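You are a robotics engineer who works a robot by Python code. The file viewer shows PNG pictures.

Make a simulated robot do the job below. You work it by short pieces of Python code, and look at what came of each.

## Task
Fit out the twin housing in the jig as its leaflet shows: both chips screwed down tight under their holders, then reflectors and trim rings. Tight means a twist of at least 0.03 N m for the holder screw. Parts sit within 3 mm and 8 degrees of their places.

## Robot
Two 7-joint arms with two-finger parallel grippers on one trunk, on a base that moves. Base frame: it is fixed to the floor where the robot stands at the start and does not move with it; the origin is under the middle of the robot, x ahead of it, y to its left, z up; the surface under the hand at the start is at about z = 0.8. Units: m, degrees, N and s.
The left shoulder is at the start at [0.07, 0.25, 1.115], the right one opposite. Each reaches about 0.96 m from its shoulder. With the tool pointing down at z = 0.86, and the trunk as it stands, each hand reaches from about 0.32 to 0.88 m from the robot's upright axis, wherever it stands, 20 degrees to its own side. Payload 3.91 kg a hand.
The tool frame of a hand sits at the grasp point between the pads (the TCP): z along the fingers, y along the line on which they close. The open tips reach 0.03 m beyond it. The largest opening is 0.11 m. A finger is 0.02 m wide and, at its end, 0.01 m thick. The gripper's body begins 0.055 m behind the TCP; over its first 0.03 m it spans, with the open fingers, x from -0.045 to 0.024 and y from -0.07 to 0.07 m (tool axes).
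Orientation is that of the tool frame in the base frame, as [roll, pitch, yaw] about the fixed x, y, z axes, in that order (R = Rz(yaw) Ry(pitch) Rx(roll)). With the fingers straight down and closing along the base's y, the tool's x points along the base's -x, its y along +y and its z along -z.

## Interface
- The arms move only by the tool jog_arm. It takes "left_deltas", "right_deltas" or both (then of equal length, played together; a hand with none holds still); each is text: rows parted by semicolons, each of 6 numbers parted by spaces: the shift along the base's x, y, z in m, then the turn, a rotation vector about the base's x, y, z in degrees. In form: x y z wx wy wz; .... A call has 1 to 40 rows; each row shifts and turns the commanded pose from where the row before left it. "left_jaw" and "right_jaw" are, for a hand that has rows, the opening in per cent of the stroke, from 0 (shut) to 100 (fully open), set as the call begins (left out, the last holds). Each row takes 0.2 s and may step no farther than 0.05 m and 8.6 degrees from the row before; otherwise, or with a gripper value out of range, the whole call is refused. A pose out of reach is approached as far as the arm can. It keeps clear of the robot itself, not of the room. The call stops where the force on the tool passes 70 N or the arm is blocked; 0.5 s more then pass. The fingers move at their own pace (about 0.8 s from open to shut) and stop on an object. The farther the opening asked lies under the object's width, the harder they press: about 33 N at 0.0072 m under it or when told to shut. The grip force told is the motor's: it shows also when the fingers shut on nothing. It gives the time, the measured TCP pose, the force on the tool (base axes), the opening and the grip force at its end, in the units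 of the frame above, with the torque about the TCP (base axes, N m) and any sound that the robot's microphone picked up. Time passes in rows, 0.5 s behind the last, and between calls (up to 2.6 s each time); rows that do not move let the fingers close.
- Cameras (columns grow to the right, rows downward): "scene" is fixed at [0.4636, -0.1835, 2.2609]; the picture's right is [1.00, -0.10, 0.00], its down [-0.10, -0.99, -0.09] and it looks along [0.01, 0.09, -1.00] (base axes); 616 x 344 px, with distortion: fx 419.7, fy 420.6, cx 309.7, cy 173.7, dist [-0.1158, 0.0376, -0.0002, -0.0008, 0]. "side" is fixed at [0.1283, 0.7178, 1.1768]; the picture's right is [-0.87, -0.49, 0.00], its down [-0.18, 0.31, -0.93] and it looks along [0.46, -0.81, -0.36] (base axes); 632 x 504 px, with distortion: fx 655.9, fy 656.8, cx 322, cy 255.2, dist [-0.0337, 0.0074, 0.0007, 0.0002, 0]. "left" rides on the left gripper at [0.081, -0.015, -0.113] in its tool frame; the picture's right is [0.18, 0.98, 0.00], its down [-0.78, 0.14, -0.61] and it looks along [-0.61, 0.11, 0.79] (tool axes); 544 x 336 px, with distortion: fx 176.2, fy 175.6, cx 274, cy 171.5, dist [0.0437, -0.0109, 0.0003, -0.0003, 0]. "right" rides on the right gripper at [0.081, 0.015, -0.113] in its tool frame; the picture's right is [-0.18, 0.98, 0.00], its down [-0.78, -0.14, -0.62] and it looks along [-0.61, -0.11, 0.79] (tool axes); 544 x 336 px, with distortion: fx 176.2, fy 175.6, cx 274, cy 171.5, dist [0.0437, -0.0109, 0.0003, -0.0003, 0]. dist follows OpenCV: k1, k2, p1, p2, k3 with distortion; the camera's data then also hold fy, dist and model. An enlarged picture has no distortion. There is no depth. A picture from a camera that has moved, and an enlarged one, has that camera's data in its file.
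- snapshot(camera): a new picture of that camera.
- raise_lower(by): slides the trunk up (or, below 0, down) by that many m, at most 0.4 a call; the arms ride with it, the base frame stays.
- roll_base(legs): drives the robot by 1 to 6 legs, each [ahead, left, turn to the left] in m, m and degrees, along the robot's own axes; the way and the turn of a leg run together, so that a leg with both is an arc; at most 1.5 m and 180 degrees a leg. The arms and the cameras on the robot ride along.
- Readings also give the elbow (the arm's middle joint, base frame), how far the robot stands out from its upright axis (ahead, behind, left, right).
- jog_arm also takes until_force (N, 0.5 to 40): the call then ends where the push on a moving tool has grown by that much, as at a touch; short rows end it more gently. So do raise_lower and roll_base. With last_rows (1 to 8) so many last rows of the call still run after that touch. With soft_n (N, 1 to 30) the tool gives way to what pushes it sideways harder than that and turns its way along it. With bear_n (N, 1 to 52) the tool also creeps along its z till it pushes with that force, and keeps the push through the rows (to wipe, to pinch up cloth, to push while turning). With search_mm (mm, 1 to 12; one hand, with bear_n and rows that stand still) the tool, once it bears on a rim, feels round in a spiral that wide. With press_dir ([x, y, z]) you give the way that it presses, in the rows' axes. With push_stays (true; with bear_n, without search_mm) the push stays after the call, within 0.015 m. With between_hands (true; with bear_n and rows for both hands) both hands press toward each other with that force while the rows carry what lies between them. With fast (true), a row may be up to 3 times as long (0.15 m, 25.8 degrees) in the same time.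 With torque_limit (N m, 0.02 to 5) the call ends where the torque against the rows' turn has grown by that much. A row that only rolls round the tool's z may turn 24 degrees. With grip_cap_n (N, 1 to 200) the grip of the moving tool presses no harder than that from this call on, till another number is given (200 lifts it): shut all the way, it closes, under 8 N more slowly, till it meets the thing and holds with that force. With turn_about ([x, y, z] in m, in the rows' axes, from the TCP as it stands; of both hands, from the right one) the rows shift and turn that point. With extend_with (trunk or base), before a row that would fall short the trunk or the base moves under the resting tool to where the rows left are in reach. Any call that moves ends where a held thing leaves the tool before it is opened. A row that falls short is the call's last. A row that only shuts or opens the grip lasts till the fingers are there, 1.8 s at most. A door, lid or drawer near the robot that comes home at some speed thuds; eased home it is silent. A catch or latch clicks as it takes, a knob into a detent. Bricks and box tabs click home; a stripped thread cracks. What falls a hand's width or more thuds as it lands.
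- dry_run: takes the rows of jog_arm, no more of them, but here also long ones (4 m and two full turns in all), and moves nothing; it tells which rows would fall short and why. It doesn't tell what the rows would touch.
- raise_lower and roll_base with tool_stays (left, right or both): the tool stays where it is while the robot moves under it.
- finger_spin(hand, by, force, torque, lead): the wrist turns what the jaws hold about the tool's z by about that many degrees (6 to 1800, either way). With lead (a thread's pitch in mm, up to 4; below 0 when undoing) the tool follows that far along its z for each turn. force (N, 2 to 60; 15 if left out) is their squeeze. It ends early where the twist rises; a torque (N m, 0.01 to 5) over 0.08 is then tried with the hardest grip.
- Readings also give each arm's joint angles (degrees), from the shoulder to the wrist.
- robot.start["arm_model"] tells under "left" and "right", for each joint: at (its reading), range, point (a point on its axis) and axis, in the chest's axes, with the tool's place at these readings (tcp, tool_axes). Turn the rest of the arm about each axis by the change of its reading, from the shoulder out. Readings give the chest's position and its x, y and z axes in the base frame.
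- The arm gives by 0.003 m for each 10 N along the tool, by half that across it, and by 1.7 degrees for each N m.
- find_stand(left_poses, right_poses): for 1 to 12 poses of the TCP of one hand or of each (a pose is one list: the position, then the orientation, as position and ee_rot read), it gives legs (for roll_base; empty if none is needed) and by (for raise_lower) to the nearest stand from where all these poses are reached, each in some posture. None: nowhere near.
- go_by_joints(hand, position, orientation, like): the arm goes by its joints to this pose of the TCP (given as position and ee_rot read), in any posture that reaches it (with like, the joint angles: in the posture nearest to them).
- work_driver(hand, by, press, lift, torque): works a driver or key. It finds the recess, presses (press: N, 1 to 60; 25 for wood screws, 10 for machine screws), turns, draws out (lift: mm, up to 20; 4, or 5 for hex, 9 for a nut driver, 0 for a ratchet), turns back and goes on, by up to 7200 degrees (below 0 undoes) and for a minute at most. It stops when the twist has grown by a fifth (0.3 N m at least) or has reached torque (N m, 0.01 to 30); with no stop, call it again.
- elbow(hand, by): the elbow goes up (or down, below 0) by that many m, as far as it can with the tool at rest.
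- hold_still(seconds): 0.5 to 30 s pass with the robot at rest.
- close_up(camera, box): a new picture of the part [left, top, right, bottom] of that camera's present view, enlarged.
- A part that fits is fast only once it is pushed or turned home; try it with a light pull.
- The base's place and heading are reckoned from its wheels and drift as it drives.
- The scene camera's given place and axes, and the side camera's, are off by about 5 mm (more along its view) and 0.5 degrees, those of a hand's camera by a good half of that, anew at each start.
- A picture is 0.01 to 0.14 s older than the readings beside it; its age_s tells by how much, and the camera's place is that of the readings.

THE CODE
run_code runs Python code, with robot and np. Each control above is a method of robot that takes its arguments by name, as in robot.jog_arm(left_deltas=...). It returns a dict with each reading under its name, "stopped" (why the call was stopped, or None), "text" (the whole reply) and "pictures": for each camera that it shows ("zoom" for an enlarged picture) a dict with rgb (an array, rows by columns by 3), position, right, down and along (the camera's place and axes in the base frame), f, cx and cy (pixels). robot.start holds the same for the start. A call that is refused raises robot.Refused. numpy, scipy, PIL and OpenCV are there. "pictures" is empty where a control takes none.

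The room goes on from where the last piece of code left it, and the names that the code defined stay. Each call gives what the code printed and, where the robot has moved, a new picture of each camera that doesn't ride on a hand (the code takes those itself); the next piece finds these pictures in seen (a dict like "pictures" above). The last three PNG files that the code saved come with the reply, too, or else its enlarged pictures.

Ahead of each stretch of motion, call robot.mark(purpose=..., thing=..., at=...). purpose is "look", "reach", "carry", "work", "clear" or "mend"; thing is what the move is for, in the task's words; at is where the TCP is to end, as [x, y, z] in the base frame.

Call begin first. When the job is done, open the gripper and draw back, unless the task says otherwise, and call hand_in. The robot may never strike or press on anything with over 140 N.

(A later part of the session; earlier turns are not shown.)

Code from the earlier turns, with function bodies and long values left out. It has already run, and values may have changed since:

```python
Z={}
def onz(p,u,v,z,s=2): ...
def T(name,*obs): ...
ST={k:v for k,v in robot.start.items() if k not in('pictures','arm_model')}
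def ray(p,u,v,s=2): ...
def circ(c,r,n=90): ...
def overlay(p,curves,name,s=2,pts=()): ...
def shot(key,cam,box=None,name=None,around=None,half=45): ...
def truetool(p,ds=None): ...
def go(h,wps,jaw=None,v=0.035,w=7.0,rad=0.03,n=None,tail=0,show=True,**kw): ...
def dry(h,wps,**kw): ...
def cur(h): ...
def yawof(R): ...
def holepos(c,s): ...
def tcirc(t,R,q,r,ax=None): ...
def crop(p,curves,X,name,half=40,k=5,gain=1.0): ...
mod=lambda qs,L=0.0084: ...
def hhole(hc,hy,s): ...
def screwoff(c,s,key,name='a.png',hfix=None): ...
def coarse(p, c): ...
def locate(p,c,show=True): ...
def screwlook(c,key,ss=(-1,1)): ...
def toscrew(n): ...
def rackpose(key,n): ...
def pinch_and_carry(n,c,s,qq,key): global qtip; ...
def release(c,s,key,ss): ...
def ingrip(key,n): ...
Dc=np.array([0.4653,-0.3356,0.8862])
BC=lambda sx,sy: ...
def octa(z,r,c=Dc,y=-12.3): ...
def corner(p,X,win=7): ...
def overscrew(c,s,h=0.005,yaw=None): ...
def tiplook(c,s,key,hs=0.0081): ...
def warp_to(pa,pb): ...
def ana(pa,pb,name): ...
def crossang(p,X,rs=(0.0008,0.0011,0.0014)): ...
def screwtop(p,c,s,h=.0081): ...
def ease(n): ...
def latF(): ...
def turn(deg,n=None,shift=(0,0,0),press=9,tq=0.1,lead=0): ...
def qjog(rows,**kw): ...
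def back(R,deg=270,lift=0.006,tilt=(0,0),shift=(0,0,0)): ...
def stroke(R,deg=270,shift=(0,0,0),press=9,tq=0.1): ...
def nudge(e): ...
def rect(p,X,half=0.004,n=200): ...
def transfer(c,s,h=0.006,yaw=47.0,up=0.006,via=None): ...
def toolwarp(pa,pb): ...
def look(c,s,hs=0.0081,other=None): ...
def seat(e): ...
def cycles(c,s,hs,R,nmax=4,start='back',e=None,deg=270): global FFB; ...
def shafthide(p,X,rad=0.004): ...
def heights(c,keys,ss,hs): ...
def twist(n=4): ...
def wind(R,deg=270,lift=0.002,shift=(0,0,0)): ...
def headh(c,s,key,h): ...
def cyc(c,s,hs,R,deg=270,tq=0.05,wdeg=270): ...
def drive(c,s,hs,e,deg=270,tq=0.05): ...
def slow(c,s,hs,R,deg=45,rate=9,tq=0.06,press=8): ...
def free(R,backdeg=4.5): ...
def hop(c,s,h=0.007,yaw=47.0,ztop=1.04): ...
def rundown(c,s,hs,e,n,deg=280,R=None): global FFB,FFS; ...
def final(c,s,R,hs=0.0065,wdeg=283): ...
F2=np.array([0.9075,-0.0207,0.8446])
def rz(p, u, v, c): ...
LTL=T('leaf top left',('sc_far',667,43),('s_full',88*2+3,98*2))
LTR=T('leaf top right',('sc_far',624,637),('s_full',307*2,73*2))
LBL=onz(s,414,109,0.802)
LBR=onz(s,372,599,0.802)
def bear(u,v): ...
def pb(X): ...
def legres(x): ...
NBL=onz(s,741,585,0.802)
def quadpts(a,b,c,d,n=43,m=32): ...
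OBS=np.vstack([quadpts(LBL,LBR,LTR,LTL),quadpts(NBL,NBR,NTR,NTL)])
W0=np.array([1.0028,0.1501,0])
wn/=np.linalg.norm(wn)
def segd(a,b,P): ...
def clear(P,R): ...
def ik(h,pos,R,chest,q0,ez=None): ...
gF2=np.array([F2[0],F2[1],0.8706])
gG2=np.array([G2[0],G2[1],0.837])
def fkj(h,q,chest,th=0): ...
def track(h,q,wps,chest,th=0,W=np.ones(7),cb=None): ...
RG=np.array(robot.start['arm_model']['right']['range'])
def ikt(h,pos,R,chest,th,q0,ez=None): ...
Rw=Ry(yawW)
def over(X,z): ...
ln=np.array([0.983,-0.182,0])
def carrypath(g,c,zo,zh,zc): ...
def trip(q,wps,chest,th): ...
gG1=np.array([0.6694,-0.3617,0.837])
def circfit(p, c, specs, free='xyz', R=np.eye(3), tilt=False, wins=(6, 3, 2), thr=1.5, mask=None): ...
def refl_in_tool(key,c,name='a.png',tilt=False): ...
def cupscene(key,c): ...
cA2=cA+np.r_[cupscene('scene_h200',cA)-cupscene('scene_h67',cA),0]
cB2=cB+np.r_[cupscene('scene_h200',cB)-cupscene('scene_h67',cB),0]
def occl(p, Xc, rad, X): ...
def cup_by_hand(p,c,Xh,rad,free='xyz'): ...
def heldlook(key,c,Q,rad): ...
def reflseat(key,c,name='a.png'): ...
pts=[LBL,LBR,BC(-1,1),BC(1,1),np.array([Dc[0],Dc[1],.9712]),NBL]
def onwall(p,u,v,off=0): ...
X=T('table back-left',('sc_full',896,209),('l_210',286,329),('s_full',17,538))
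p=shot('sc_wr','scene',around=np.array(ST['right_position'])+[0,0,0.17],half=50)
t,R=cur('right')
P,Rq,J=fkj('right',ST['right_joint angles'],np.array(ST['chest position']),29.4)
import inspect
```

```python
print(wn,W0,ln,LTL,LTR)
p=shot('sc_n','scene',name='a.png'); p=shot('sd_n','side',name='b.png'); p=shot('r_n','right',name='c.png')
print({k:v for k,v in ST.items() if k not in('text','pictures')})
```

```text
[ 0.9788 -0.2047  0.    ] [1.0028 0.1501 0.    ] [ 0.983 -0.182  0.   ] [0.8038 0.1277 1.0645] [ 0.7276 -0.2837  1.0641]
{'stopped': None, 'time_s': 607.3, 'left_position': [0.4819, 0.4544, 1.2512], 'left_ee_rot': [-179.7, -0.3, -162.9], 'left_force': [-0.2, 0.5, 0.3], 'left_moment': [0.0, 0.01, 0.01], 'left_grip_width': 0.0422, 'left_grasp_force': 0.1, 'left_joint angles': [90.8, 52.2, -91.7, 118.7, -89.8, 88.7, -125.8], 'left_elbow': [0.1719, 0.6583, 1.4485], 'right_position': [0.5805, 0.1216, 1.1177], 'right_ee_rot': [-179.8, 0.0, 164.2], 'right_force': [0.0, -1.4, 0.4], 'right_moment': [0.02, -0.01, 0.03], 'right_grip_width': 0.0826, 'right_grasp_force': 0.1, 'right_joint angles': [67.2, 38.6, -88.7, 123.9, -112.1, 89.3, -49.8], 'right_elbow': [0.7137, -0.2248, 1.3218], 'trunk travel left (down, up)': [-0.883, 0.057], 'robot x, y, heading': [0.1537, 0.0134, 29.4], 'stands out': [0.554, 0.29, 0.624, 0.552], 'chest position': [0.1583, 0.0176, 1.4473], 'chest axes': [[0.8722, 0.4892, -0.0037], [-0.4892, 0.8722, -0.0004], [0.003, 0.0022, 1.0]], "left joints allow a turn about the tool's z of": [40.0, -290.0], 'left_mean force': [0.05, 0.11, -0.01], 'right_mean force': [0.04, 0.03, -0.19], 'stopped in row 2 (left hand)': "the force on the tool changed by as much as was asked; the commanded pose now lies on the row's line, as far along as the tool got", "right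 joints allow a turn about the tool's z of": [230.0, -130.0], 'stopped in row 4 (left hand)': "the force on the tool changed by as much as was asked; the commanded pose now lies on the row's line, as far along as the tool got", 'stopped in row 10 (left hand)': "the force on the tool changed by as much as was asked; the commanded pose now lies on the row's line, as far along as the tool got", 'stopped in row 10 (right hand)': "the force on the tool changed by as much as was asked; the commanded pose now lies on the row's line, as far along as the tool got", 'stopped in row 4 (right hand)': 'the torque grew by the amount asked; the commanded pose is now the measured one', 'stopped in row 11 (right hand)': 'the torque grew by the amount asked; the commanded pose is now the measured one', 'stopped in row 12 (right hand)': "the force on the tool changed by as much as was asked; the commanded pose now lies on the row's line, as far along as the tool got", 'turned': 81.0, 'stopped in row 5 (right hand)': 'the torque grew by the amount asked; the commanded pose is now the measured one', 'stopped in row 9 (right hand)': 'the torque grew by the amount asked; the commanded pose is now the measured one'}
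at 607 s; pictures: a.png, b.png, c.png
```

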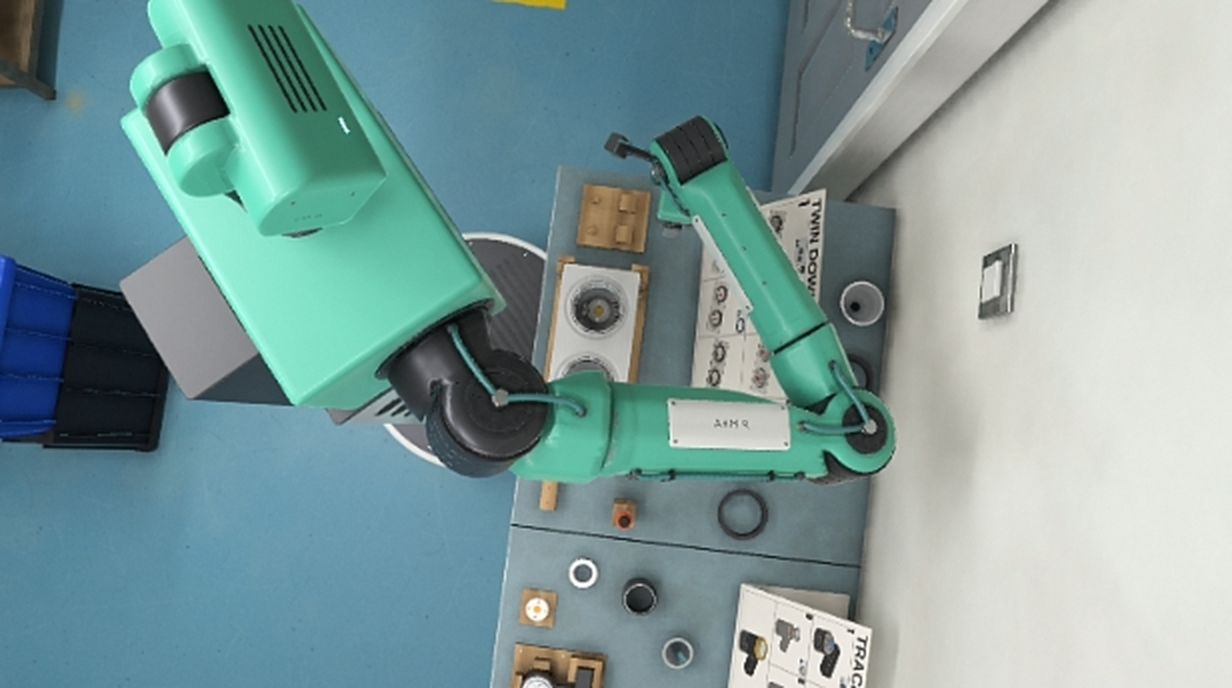

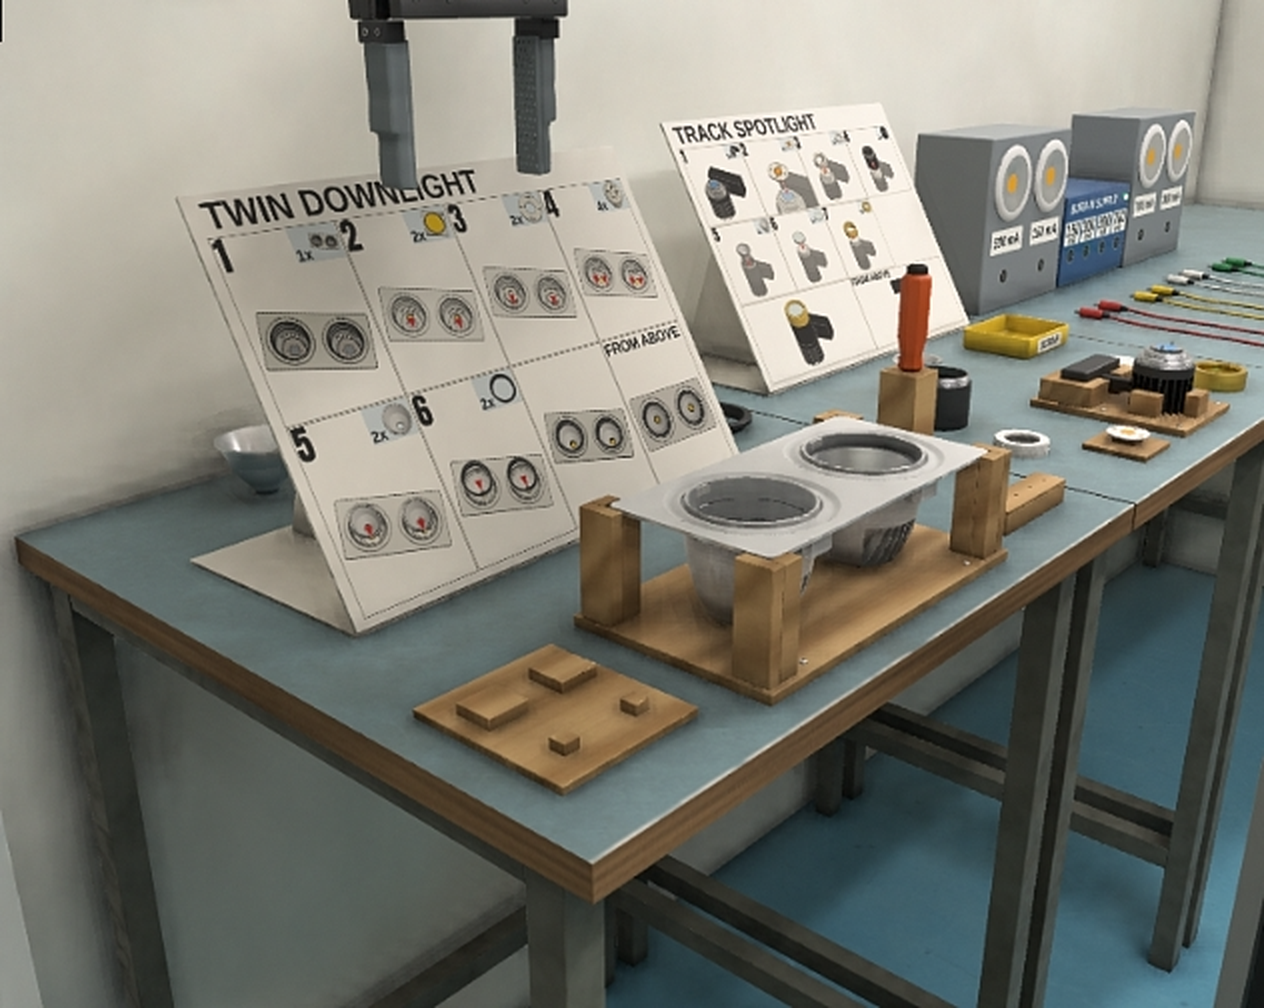

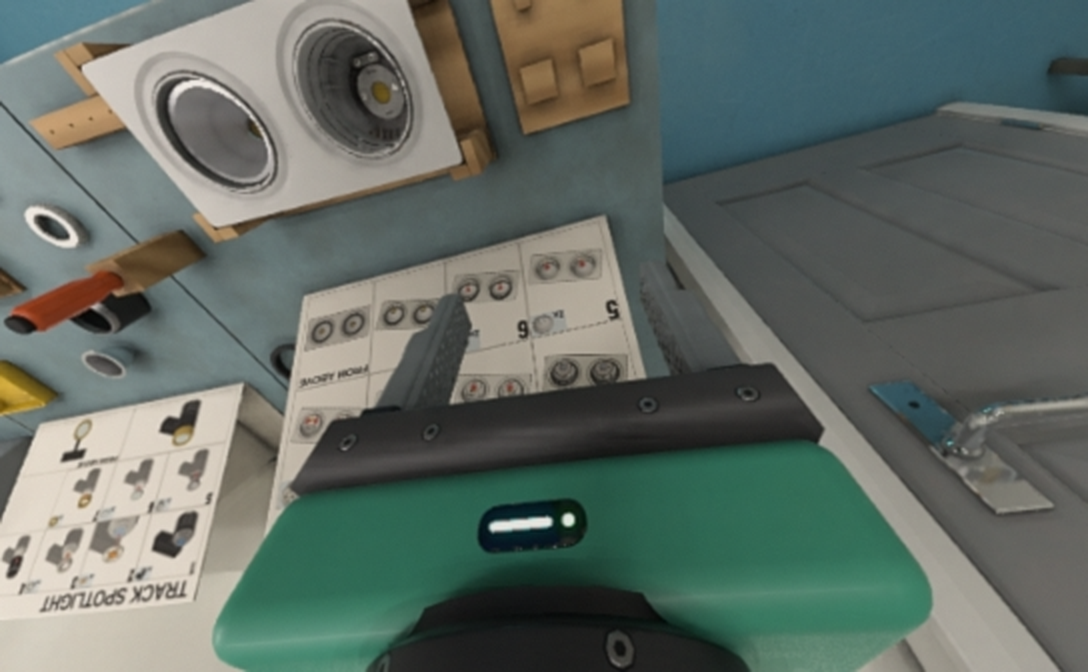

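```python
ws=np.array([-wn[1],wn[0],0])
def wp(B,s,d,z): return over(B+s*ws-d*wn,z)
wpsF=[(wp(F2,0.105,0.16,1.135),Rw),(wp(F2,0.10,0.07,1.11),Rw),(wp(F2,0.095,0.010,1.0),Rw),(wp(F2,0.07,0.007,0.925),Rw),(wp(F2,0,0,0.886),Rw)]
print([w[0].round(4) for w in wpsF])
dry('right',wpsF)
chest=np.array(ST['chest position']); th=29.4
SW=np.array([wp(F2,s,-0.058+0.017,z) for s in np.linspace(-0.063,0.027,10) for z in np.linspace(1.14,1.29,16)])
def rep(q,P,R):
    c_=clear(P,R); sw=min(segd(P[3],P[5],SW)-0.05,segd(P[5],P[7]+R@[0,0,-.1],SW)-0.05); mg=np.minimum(q-RG[:,0],RG[:,1]-q)
    print(P[7].round(3),'elb',P[3].round(2),{k:round(v*1000) for k,v in c_.items()},'sw',round(sw*1000),'wall(elbow)',round(((W0-P[3])@wn-0.06)*1000),'lim',mg.min().round(),mg.argmin()+1)
q=track('right',ST['right_joint angles'],wpsF,chest,th,cb=rep); print(q)
```

```text
[array([0.7724, 0.1148, 1.135 ]), array([0.8595, 0.0915, 1.11  ]), array([0.9172, 0.0743, 1.    ]), array([0.915 , 0.0493, 0.925 ]), array([ 0.9075, -0.0207,  0.886 ])]
every row is in reach
[0.584 0.12  1.121] elb [ 0.72 -0.23  1.33] {'up': 202, 'fore': 214, 'hand': 198, 'cam': 315} sw 206 wall(elbow) 145 lim 21.0 4
[0.596 0.119 1.122] elb [ 0.72 -0.23  1.33] {'up': 205, 'fore': 217, 'hand': 189, 'cam': 306} sw 206 wall(elbow) 143 lim 22.0 4
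[0.611 0.119 1.123] elb [ 0.72 -0.24  1.33] {'up': 209, 'fore': 221, 'hand': 178, 'cam': 294} sw 204 wall(elbow) 142 lim 23.0 4
[0.625 0.118 1.124] elb [ 0.72 -0.24  1.34] {'up': 213, 'fore': 224, 'hand': 168, 'cam': 283} sw 202 wall(elbow) 141 lim 25.0 4
[0.64  0.118 1.125] elb [ 0.72 -0.24  1.34] {'up': 216, 'fore': 226, 'hand': 159, 'cam': 272} sw 199 wall(elbow) 140 lim 27.0 4
[0.654 0.118 1.127] elb [ 0.72 -0.25  1.34] {'up': 219, 'fore': 228, 'hand': 150, 'cam': 261} sw 196 wall(elbow) 139 lim 28.0 6
[0.669 0.117 1.128] elb [ 0.72 -0.25  1.35] {'up': 222, 'fore': 229, 'hand': 141, 'cam': 250} sw 191 wall(elbow) 138 lim 28.0 6
[0.683 0.117 1.129] elb [ 0.72 -0.25  1.35] {'up': 224, 'fore': 229, 'hand': 133, 'cam': 240} sw 186 wall(elbow) 138 lim 29.0 6
[0.698 0.117 1.13 ] elb [ 0.72 -0.25  1.35] {'up': 227, 'fore': 227, 'hand': 126, 'cam': 230} sw 181 wall(elbow) 137 lim 29.0 6
[0.713 0.116 1.131] elb [ 0.72 -0.25  1.35] {'up': 229, 'fore': 223, 'hand': 120, 'cam': 221} sw 175 wall(elbow) 136 lim 29.0 6
[0.727 0.116 1.132] elb [ 0.72 -0.25  1.35] {'up': 231, 'fore': 220, 'hand': 115, 'cam': 212} sw 168 wall(elbow) 136 lim 29.0 6
[0.742 0.115 1.133] elb [ 0.72 -0.25  1.36] {'up': 233, 'fore': 217, 'hand': 111, 'cam': 204} sw 162 wall(elbow) 135 lim 29.0 6
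[0.756 0.115 1.133] elb [ 0.72 -0.25  1.36] {'up': 234, 'fore': 215, 'hand': 108, 'cam': 196} sw 155 wall(elbow) 135 lim 30.0 6
[0.77  0.113 1.133] elb [ 0.72 -0.25  1.36] {'up': 235, 'fore': 212, 'hand': 105, 'cam': 188} sw 147 wall(elbow) 135 lim 30.0 6
[0.784 0.111 1.131] elb [ 0.72 -0.25  1.36] {'up': 236, 'fore': 209, 'hand': 101, 'cam': 179} sw 140 wall(elbow) 135 lim 30.0 6
[0.798 0.108 1.128] elb [ 0.72 -0.25  1.36] {'up': 236, 'fore': 205, 'hand': 98, 'cam': 170} sw 129 wall(elbow) 135 lim 31.0 6
[0.812 0.104 1.124] elb [ 0.72 -0.25  1.36] {'up': 235, 'fore': 202, 'hand': 96, 'cam': 161} sw 117 wall(elbow) 135 lim 31.0 6
[0.825 0.1   1.12 ] elb [ 0.72 -0.25  1.36] {'up': 235, 'fore': 199, 'hand': 95, 'cam': 152} sw 105 wall(elbow) 135 lim 32.0 6
[0.839 0.097 1.116] elb [ 0.72 -0.25  1.36] {'up': 234, 'fore': 196, 'hand': 95, 'cam': 145} sw 93 wall(elbow) 135 lim 32.0 6
[0.851 0.094 1.109] elb [ 0.72 -0.25  1.36] {'up': 232, 'fore': 193, 'hand': 94, 'cam': 136} sw 81 wall(elbow) 136 lim 33.0 6
[0.861 0.091 1.101] elb [ 0.72 -0.25  1.35] {'up': 229, 'fore': 187, 'hand': 92, 'cam': 126} sw 72 wall(elbow) 136 lim 34.0 6
[0.869 0.088 1.09 ] elb [ 0.72 -0.24  1.35] {'up': 225, 'fore': 180, 'hand': 88, 'cam': 115} sw 64 wall(elbow) 137 lim 35.0 6
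[0.876 0.086 1.078] elb [ 0.72 -0.24  1.34] {'up': 220, 'fore': 170, 'hand': 83, 'cam': 102} sw 58 wall(elbow) 139 lim 36.0 6
[0.883 0.084 1.065] elb [ 0.72 -0.24  1.34] {'up': 215, 'fore': 161, 'hand': 79, 'cam': 89} sw 53 wall(elbow) 140 lim 37.0 6
[0.89  0.082 1.052] elb [ 0.72 -0.23  1.33] {'up': 210, 'fore': 152, 'hand': 77, 'cam': 76} sw 47 wall(elbow) 142 lim 39.0 6
[0.896 0.08  1.04 ] elb [ 0.72 -0.23  1.33] {'up': 205, 'fore': 145, 'hand': 75, 'cam': 65} sw 41 wall(elbow) 144 lim 40.0 6
[0.903 0.078 1.027] elb [ 0.71 -0.22  1.32] {'up': 200, 'fore': 138, 'hand': 73, 'cam': 54} sw 36 wall(elbow) 146 lim 41.0 6
[0.909 0.076 1.014] elb [ 0.71 -0.22  1.32] {'up': 194, 'fore': 131, 'hand': 73, 'cam': 44} sw 31 wall(elbow) 148 lim 42.0 6
[0.913 0.073 1.001] elb [ 0.71 -0.21  1.31] {'up': 189, 'fore': 124, 'hand': 73, 'cam': 34} sw 26 wall(elbow) 150 lim 43.0 6
[0.916 0.069 0.987] elb [ 0.71 -0.21  1.31] {'up': 183, 'fore': 116, 'hand': 73, 'cam': 26} sw 23 wall(elbow) 153 lim 45.0 6
[0.916 0.065 0.973] elb [ 0.71 -0.21  1.3 ] {'up': 177, 'fore': 107, 'hand': 72, 'cam': 17} sw 21 wall(elbow) 155 lim 46.0 6
[0.916 0.061 0.96 ] elb [ 0.71 -0.21  1.29] {'up': 172, 'fore': 97, 'hand': 72, 'cam': 12} sw 18 wall(elbow) 158 lim 47.0 6
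[0.915 0.056 0.946] elb [ 0.7  -0.21  1.29] {'up': 166, 'fore': 88, 'hand': 73, 'cam': 10} sw 16 wall(elbow) 160 lim 48.0 6
[0.915 0.049 0.934] elb [ 0.7  -0.21  1.28] {'up': 161, 'fore': 81, 'hand': 73, 'cam': 13} sw 13 wall(elbow) 162 lim 50.0 6
[0.914 0.04  0.923] elb [ 0.7  -0.21  1.28] {'up': 158, 'fore': 74, 'hand': 74, 'cam': 17} sw 11 wall(elbow) 164 lim 51.0 6
[0.913 0.03  0.915] elb [ 0.7  -0.22  1.27] {'up': 155, 'fore': 69, 'hand': 75, 'cam': 23} sw 11 wall(elbow) 165 lim 52.0 6
[0.911 0.017 0.907] elb [ 0.69 -0.23  1.27] {'up': 153, 'fore': 65, 'hand': 76, 'cam': 27} sw 12 wall(elbow) 166 lim 53.0 6
[0.91  0.005 0.9  ] elb [ 0.69 -0.23  1.27] {'up': 151, 'fore': 62, 'hand': 77, 'cam': 31} sw 16 wall(elbow) 166 lim 53.0 6
[ 0.909 -0.008  0.893] elb [ 0.69 -0.24  1.27] {'up': 150, 'fore': 58, 'hand': 78, 'cam': 36} sw 20 wall(elbow) 167 lim 54.0 7
[ 0.908 -0.017  0.888] elb [ 0.69 -0.25  1.27] {'up': 149, 'fore': 56, 'hand': 79, 'cam': 39} sw 22 wall(elbow) 168 lim 53.0 7
[ 0.907 -0.021  0.886] elb [ 0.69 -0.25  1.27] {'up': 148, 'fore': 55, 'hand': 79, 'cam': 40} sw 23 wall(elbow) 168 lim 53.0 7
[  55.0929   39.8953  -86.8633   57.098  -102.9259   59.6443 -118.811 ]
at 607 s; pictures: scene, side
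```

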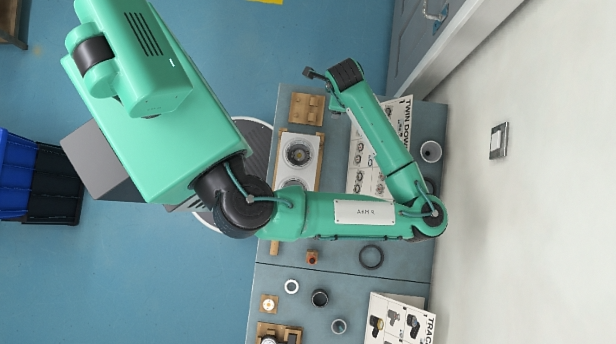

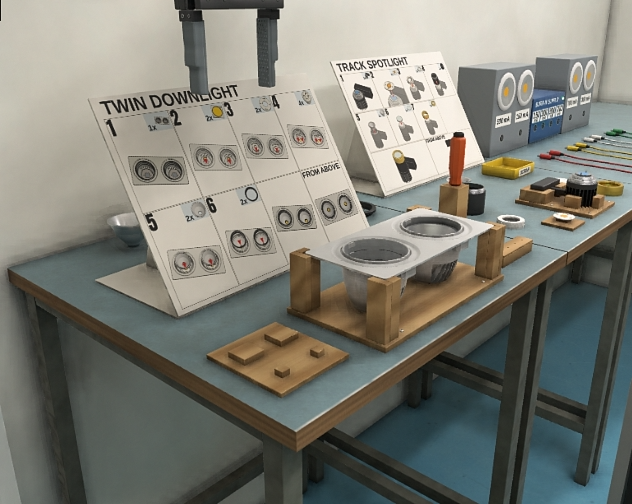

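```python
robot.mark(purpose='reach',thing='reflector',at=[float(x) for x in gF2])
w1=[(wp(F2,0.115,0.16,1.135),Rw),(wp(F2,0.112,0.07,1.11),Rw),(wp(F2,0.11,0.013,1.01),Rw)]
r=go('right',w1,jaw=0.089,v=0.035)
p=shot('r_d1','right',name='a.png'); p2=shot('sc_d1','scene',box=[330,40,570,240],name='b.png')
t,R=truetool(p); print(t, yawof(R))
```

```text
right [0.9168, 0.0897, 1.0101] [-180.0, -0.1, 168.1] F [0.5, 0.3, -0.5] M [0.01, -0.02, -0.01] w 0.0886 g 0.0
t 611.1 stopped: None
  >> ["right joints allow a turn about the tool's z of: [290.0, -60.0]"]
true [0.9178 0.0901 1.0096] err mm [ 0.5   0.49 -0.43] deg [-0.02  0.07 -0.03]
[0.9188 0.0904 1.0101] -11.74711658148251
at 611 s; pictures: scene, side, a.png, b.png
```

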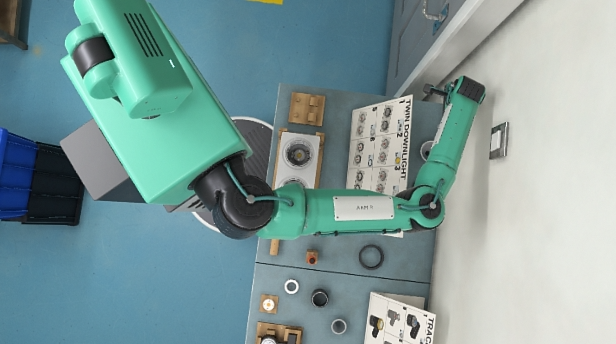

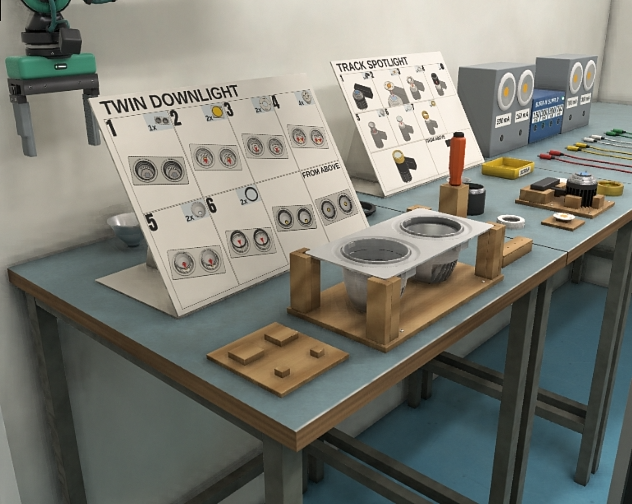

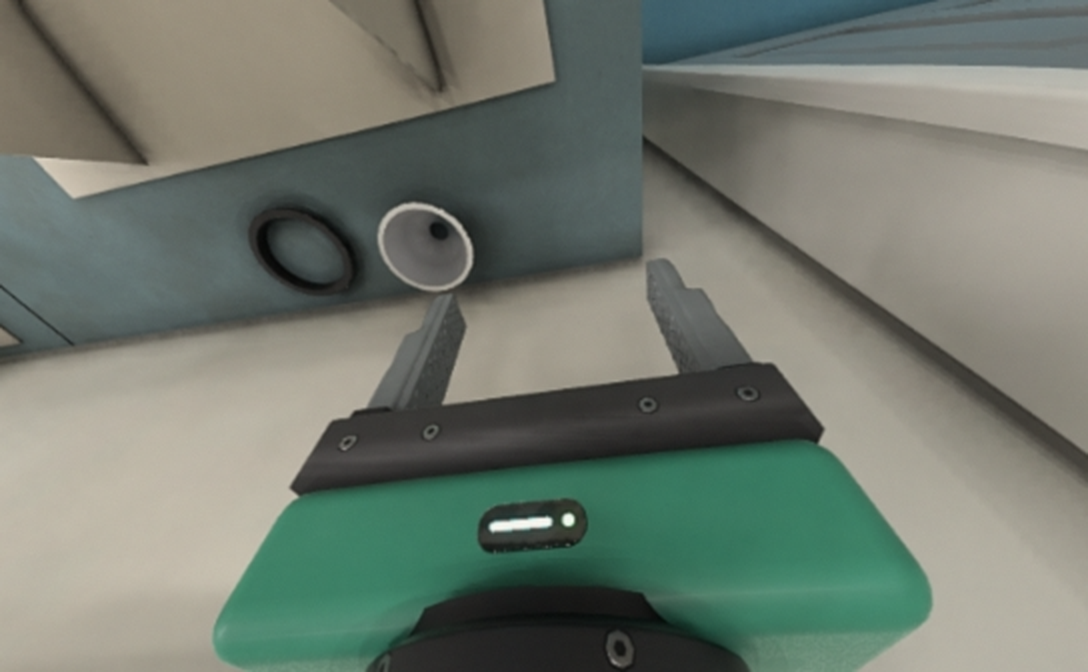

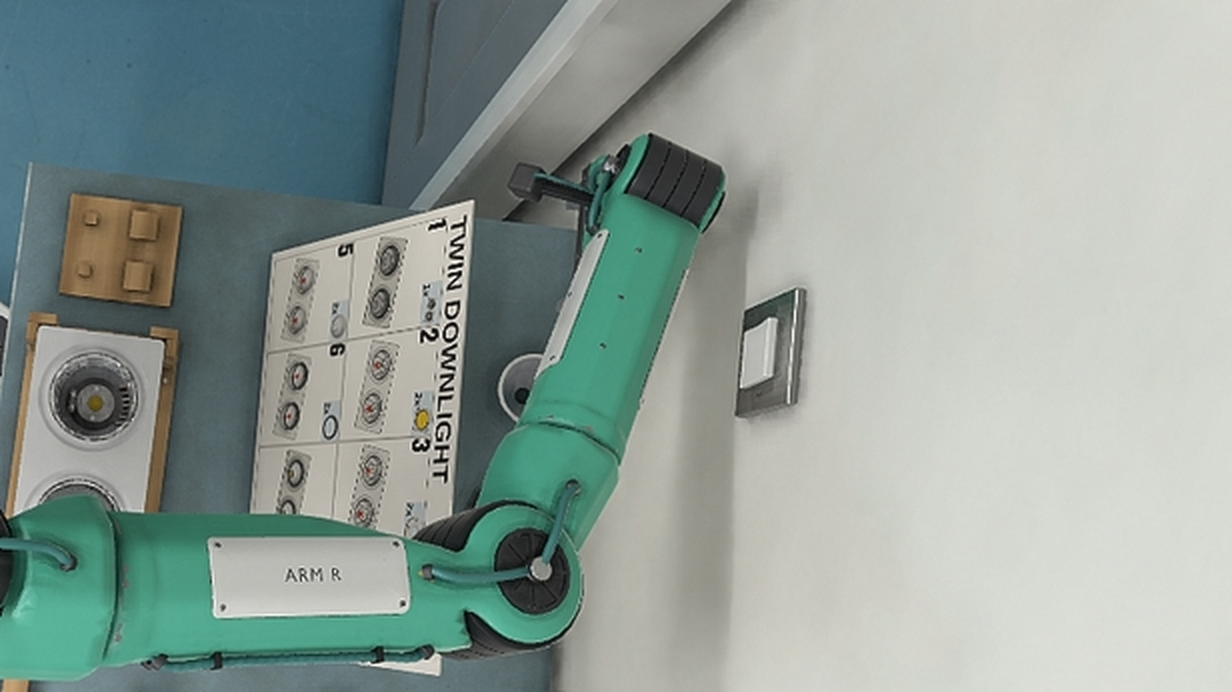

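```python
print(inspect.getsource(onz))
p=Z['r_d1']; p2=Z['sc_d1']
def wc(X): return np.round(np.array([(X-F2)@ws,-(X-F2)@wn,X[2]])*1000,1)
print('wrist',wc(onz(p2,(727,180),1.20)),'cam',wc(onz(p2,(508,185),1.125)),'leaflet top',wc(onz(p2,(474,201),1.064)),wc(onz(p2,(455,480),1.064)))
print('rib feet',wc(onz(p,(441,91),0.802)),wc(onz(p,(146,161),0.802)),'plate',wc(onz(p,(555,81),0.802)),wc(onz(p,(75,198),0.802)))
print('table back',wc(onz(p,(642,254),0.798)),wc(onz(p,(350,297),0.798)),wc(onz(p,(76,343),0.798)))
print('wall foot',wc(onz(p,(645,138),0.08)),wc(onz(p,(1080,465),0.08)),wc(onz(p,(645,138),0.0)),wc(onz(p,(1080,465),0.0)))
X,q,t,R=refl_in_tool('r_d1z',F2,'a.png'); print(wc(X))
p3=shot('sd_d1','side',box=[0,0,200,160],name='b.png')
```

```text
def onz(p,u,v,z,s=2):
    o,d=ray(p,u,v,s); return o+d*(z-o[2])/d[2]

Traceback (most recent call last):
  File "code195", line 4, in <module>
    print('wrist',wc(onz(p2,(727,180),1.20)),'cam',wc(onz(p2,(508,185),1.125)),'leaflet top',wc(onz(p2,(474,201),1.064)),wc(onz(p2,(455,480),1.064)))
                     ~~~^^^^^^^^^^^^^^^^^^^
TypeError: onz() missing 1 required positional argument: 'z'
at 611 s; pictures: none, as the robot has not moved
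```

```python
print('wrist',wc(onz(p2,727,180,1.20)),'cam',wc(onz(p2,508,185,1.125)),'leaflet top',wc(onz(p2,474,201,1.064)),wc(onz(p2,455,480,1.064)))
print('rib feet',wc(onz(p,441,91,0.802)),wc(onz(p,146,161,0.802)),'plate',wc(onz(p,555,81,0.802)),wc(onz(p,75,198,0.802)))
print('table back',wc(onz(p,642,254,0.798)),wc(onz(p,350,297,0.798)),wc(onz(p,76,343,0.798)))
print('wall foot',wc(onz(p,645,138,0.08)),wc(onz(p,1080,465,0.08)),wc(onz(p,645,138,0.0)),wc(onz(p,1080,465,0.0)))
X,q,t,R=refl_in_tool('r_d1z',F2,'a.png'); print(wc(X))
p3=shot('sd_d1','side',box=[0,0,200,160],name='b.png')
```

```text
wrist [ 121.7  -32.8 1200. ] cam [ 121.8  119.2 1125. ] leaflet top [ 123.8  132.6 1064. ] [-124.2  125.4 1064. ]
rib feet [ 44.   95.9 802. ] [-207.1   91.7  802. ] plate [128.   86.8 802. ] [-290.8   77.2  802. ]
table back [189.1 -61.3 798. ] [-117.   -55.1  798. ] [-448.1  -57.2  798. ]
wall foot [339.8 -89.6  80. ] [ 2370.7 -1896.7    80. ] [ 356.1 -103.8    0. ] [ 2542.2 -2049.      0. ]
reflector [ 0.9116 -0.018   0.8466] in tool [ -15.04 -107.37  163.66] tilt [0. 0.] n 158 0.11 hand tilt [-0.03 -0.09]
[  3.5  -3.5 846.6]
at 611 s; pictures: a.png, b.png
```

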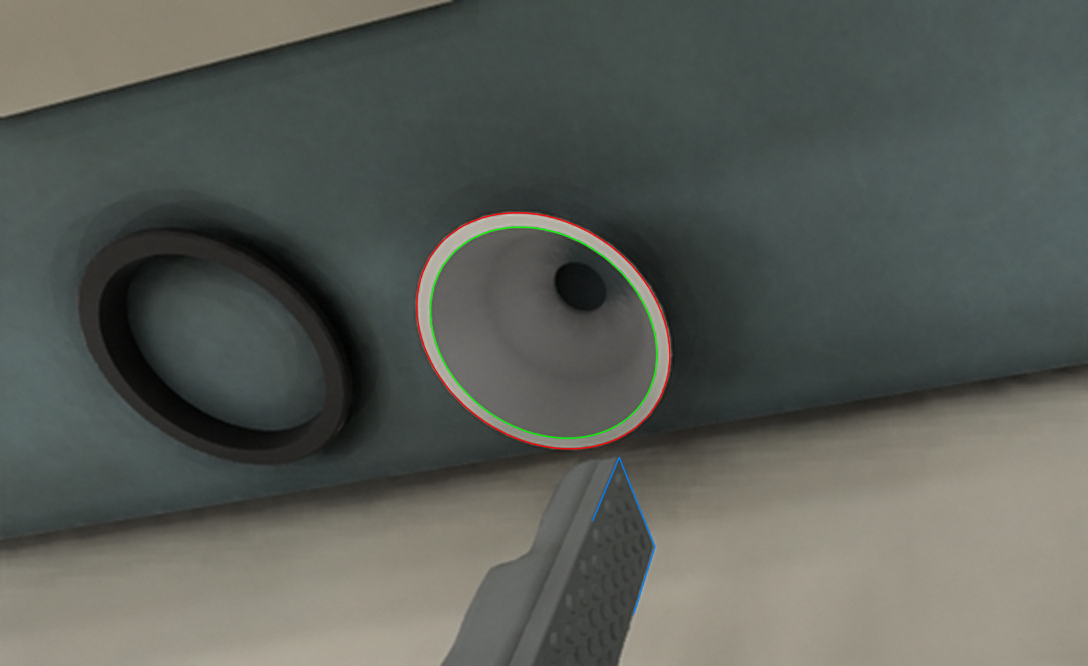

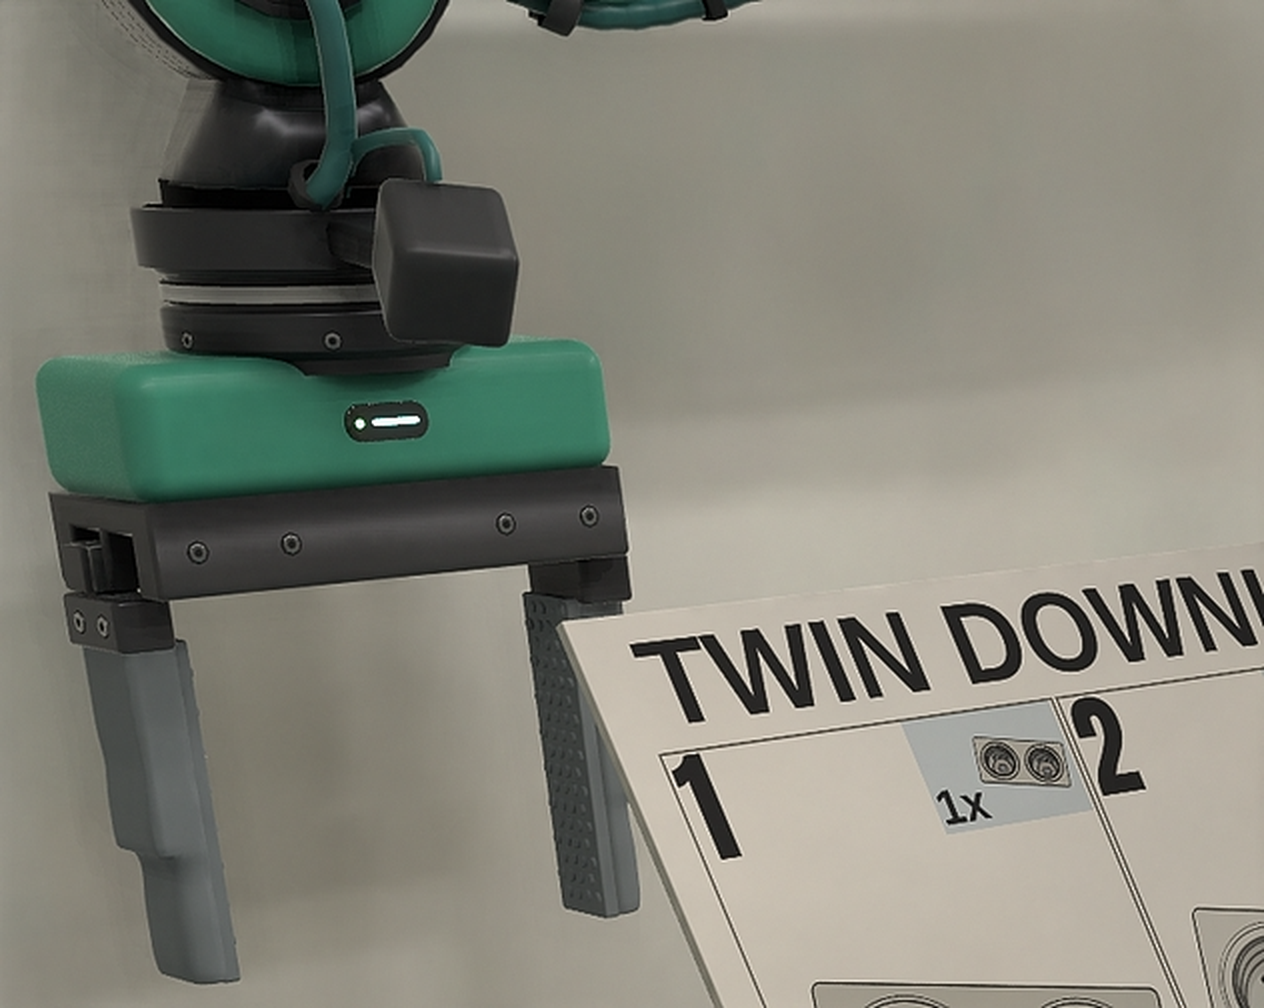

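```python
def ons(p,u,v,s0):
    o,d=ray(p,u,v,2); return o+d*((F2-o)@ws+s0)/(d@ws)
for uv in[(441,91),(430,48),(417,0)]: print('rib1',wc(ons(p,*uv,0.044)))
for uv in[(146,161),(70,72),(15,0)]: print('rib2',wc(ons(p,*uv,-0.207)))
p4=shot('r_rib','right',box=[0,0,300,110],name='a.png')
p5=shot('sd_rib','side',box=[80,200,220,320],name='b.png')
```

```text
rib1 [ 44.   95.9 802. ]
rib1 [ 44.  120.2 795.9]
rib1 [ 44.  144.9 791.7]
rib2 [-207.    91.7  802.1]
rib2 [-207.   150.3  805.8]
rib2 [-207.   190.   806.2]
at 611 s; pictures: a.png, b.png
```

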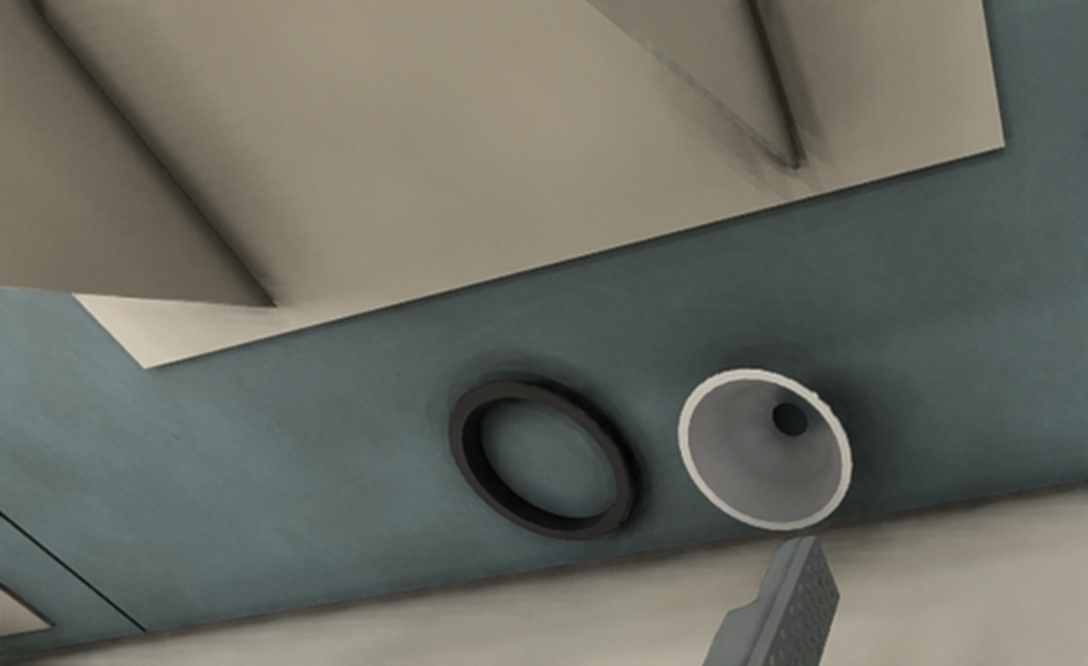

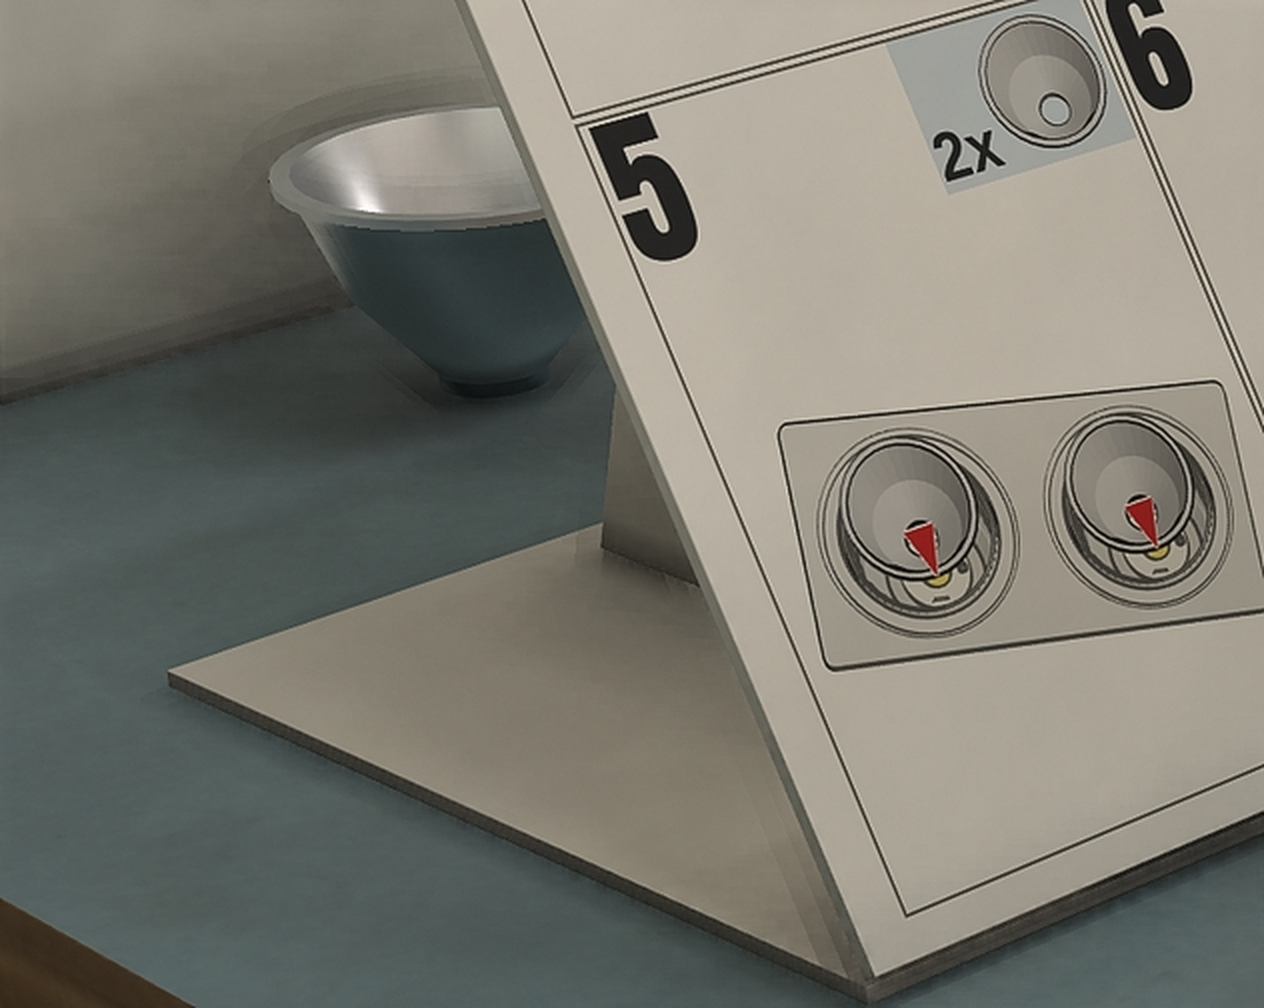

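```python
for uv in[(797,168),(690,82),(590,0)]: print('rib1',wc(ons(p4,*uv,0.044)))
for uv in[(275,306),(75,293),(0,287)]: print('rib2',wc(ons(p4,*uv,-0.207)))
for uv in[(602,547),(615,395)]: print('rib1 side',wc(ons(p5,*uv,0.044)))
F2n=X.copy()
shot('r_nub','right',around=F2n,half=45,name='a.png')
shot('sd_nub','side',box=[98,198,203,282],name='b.png')
shot('sd_lf','side',box=[265,185,370,269],name='c.png')
```

```text
rib1 [ 44.   94.9 801.2]
rib1 [ 44.  119.3 889.9]
rib1 [ 44.  131.6 933.3]
rib2 [-207.   89.  803.]
rib2 [-207.   107.1  868.3]
rib2 [-207.   112.3  886. ]
rib1 side [ 44.   99.3 802.2]
rib1 side [ 44.  108.5 833.9]
at 611 s; pictures: a.png, b.png, c.png
```

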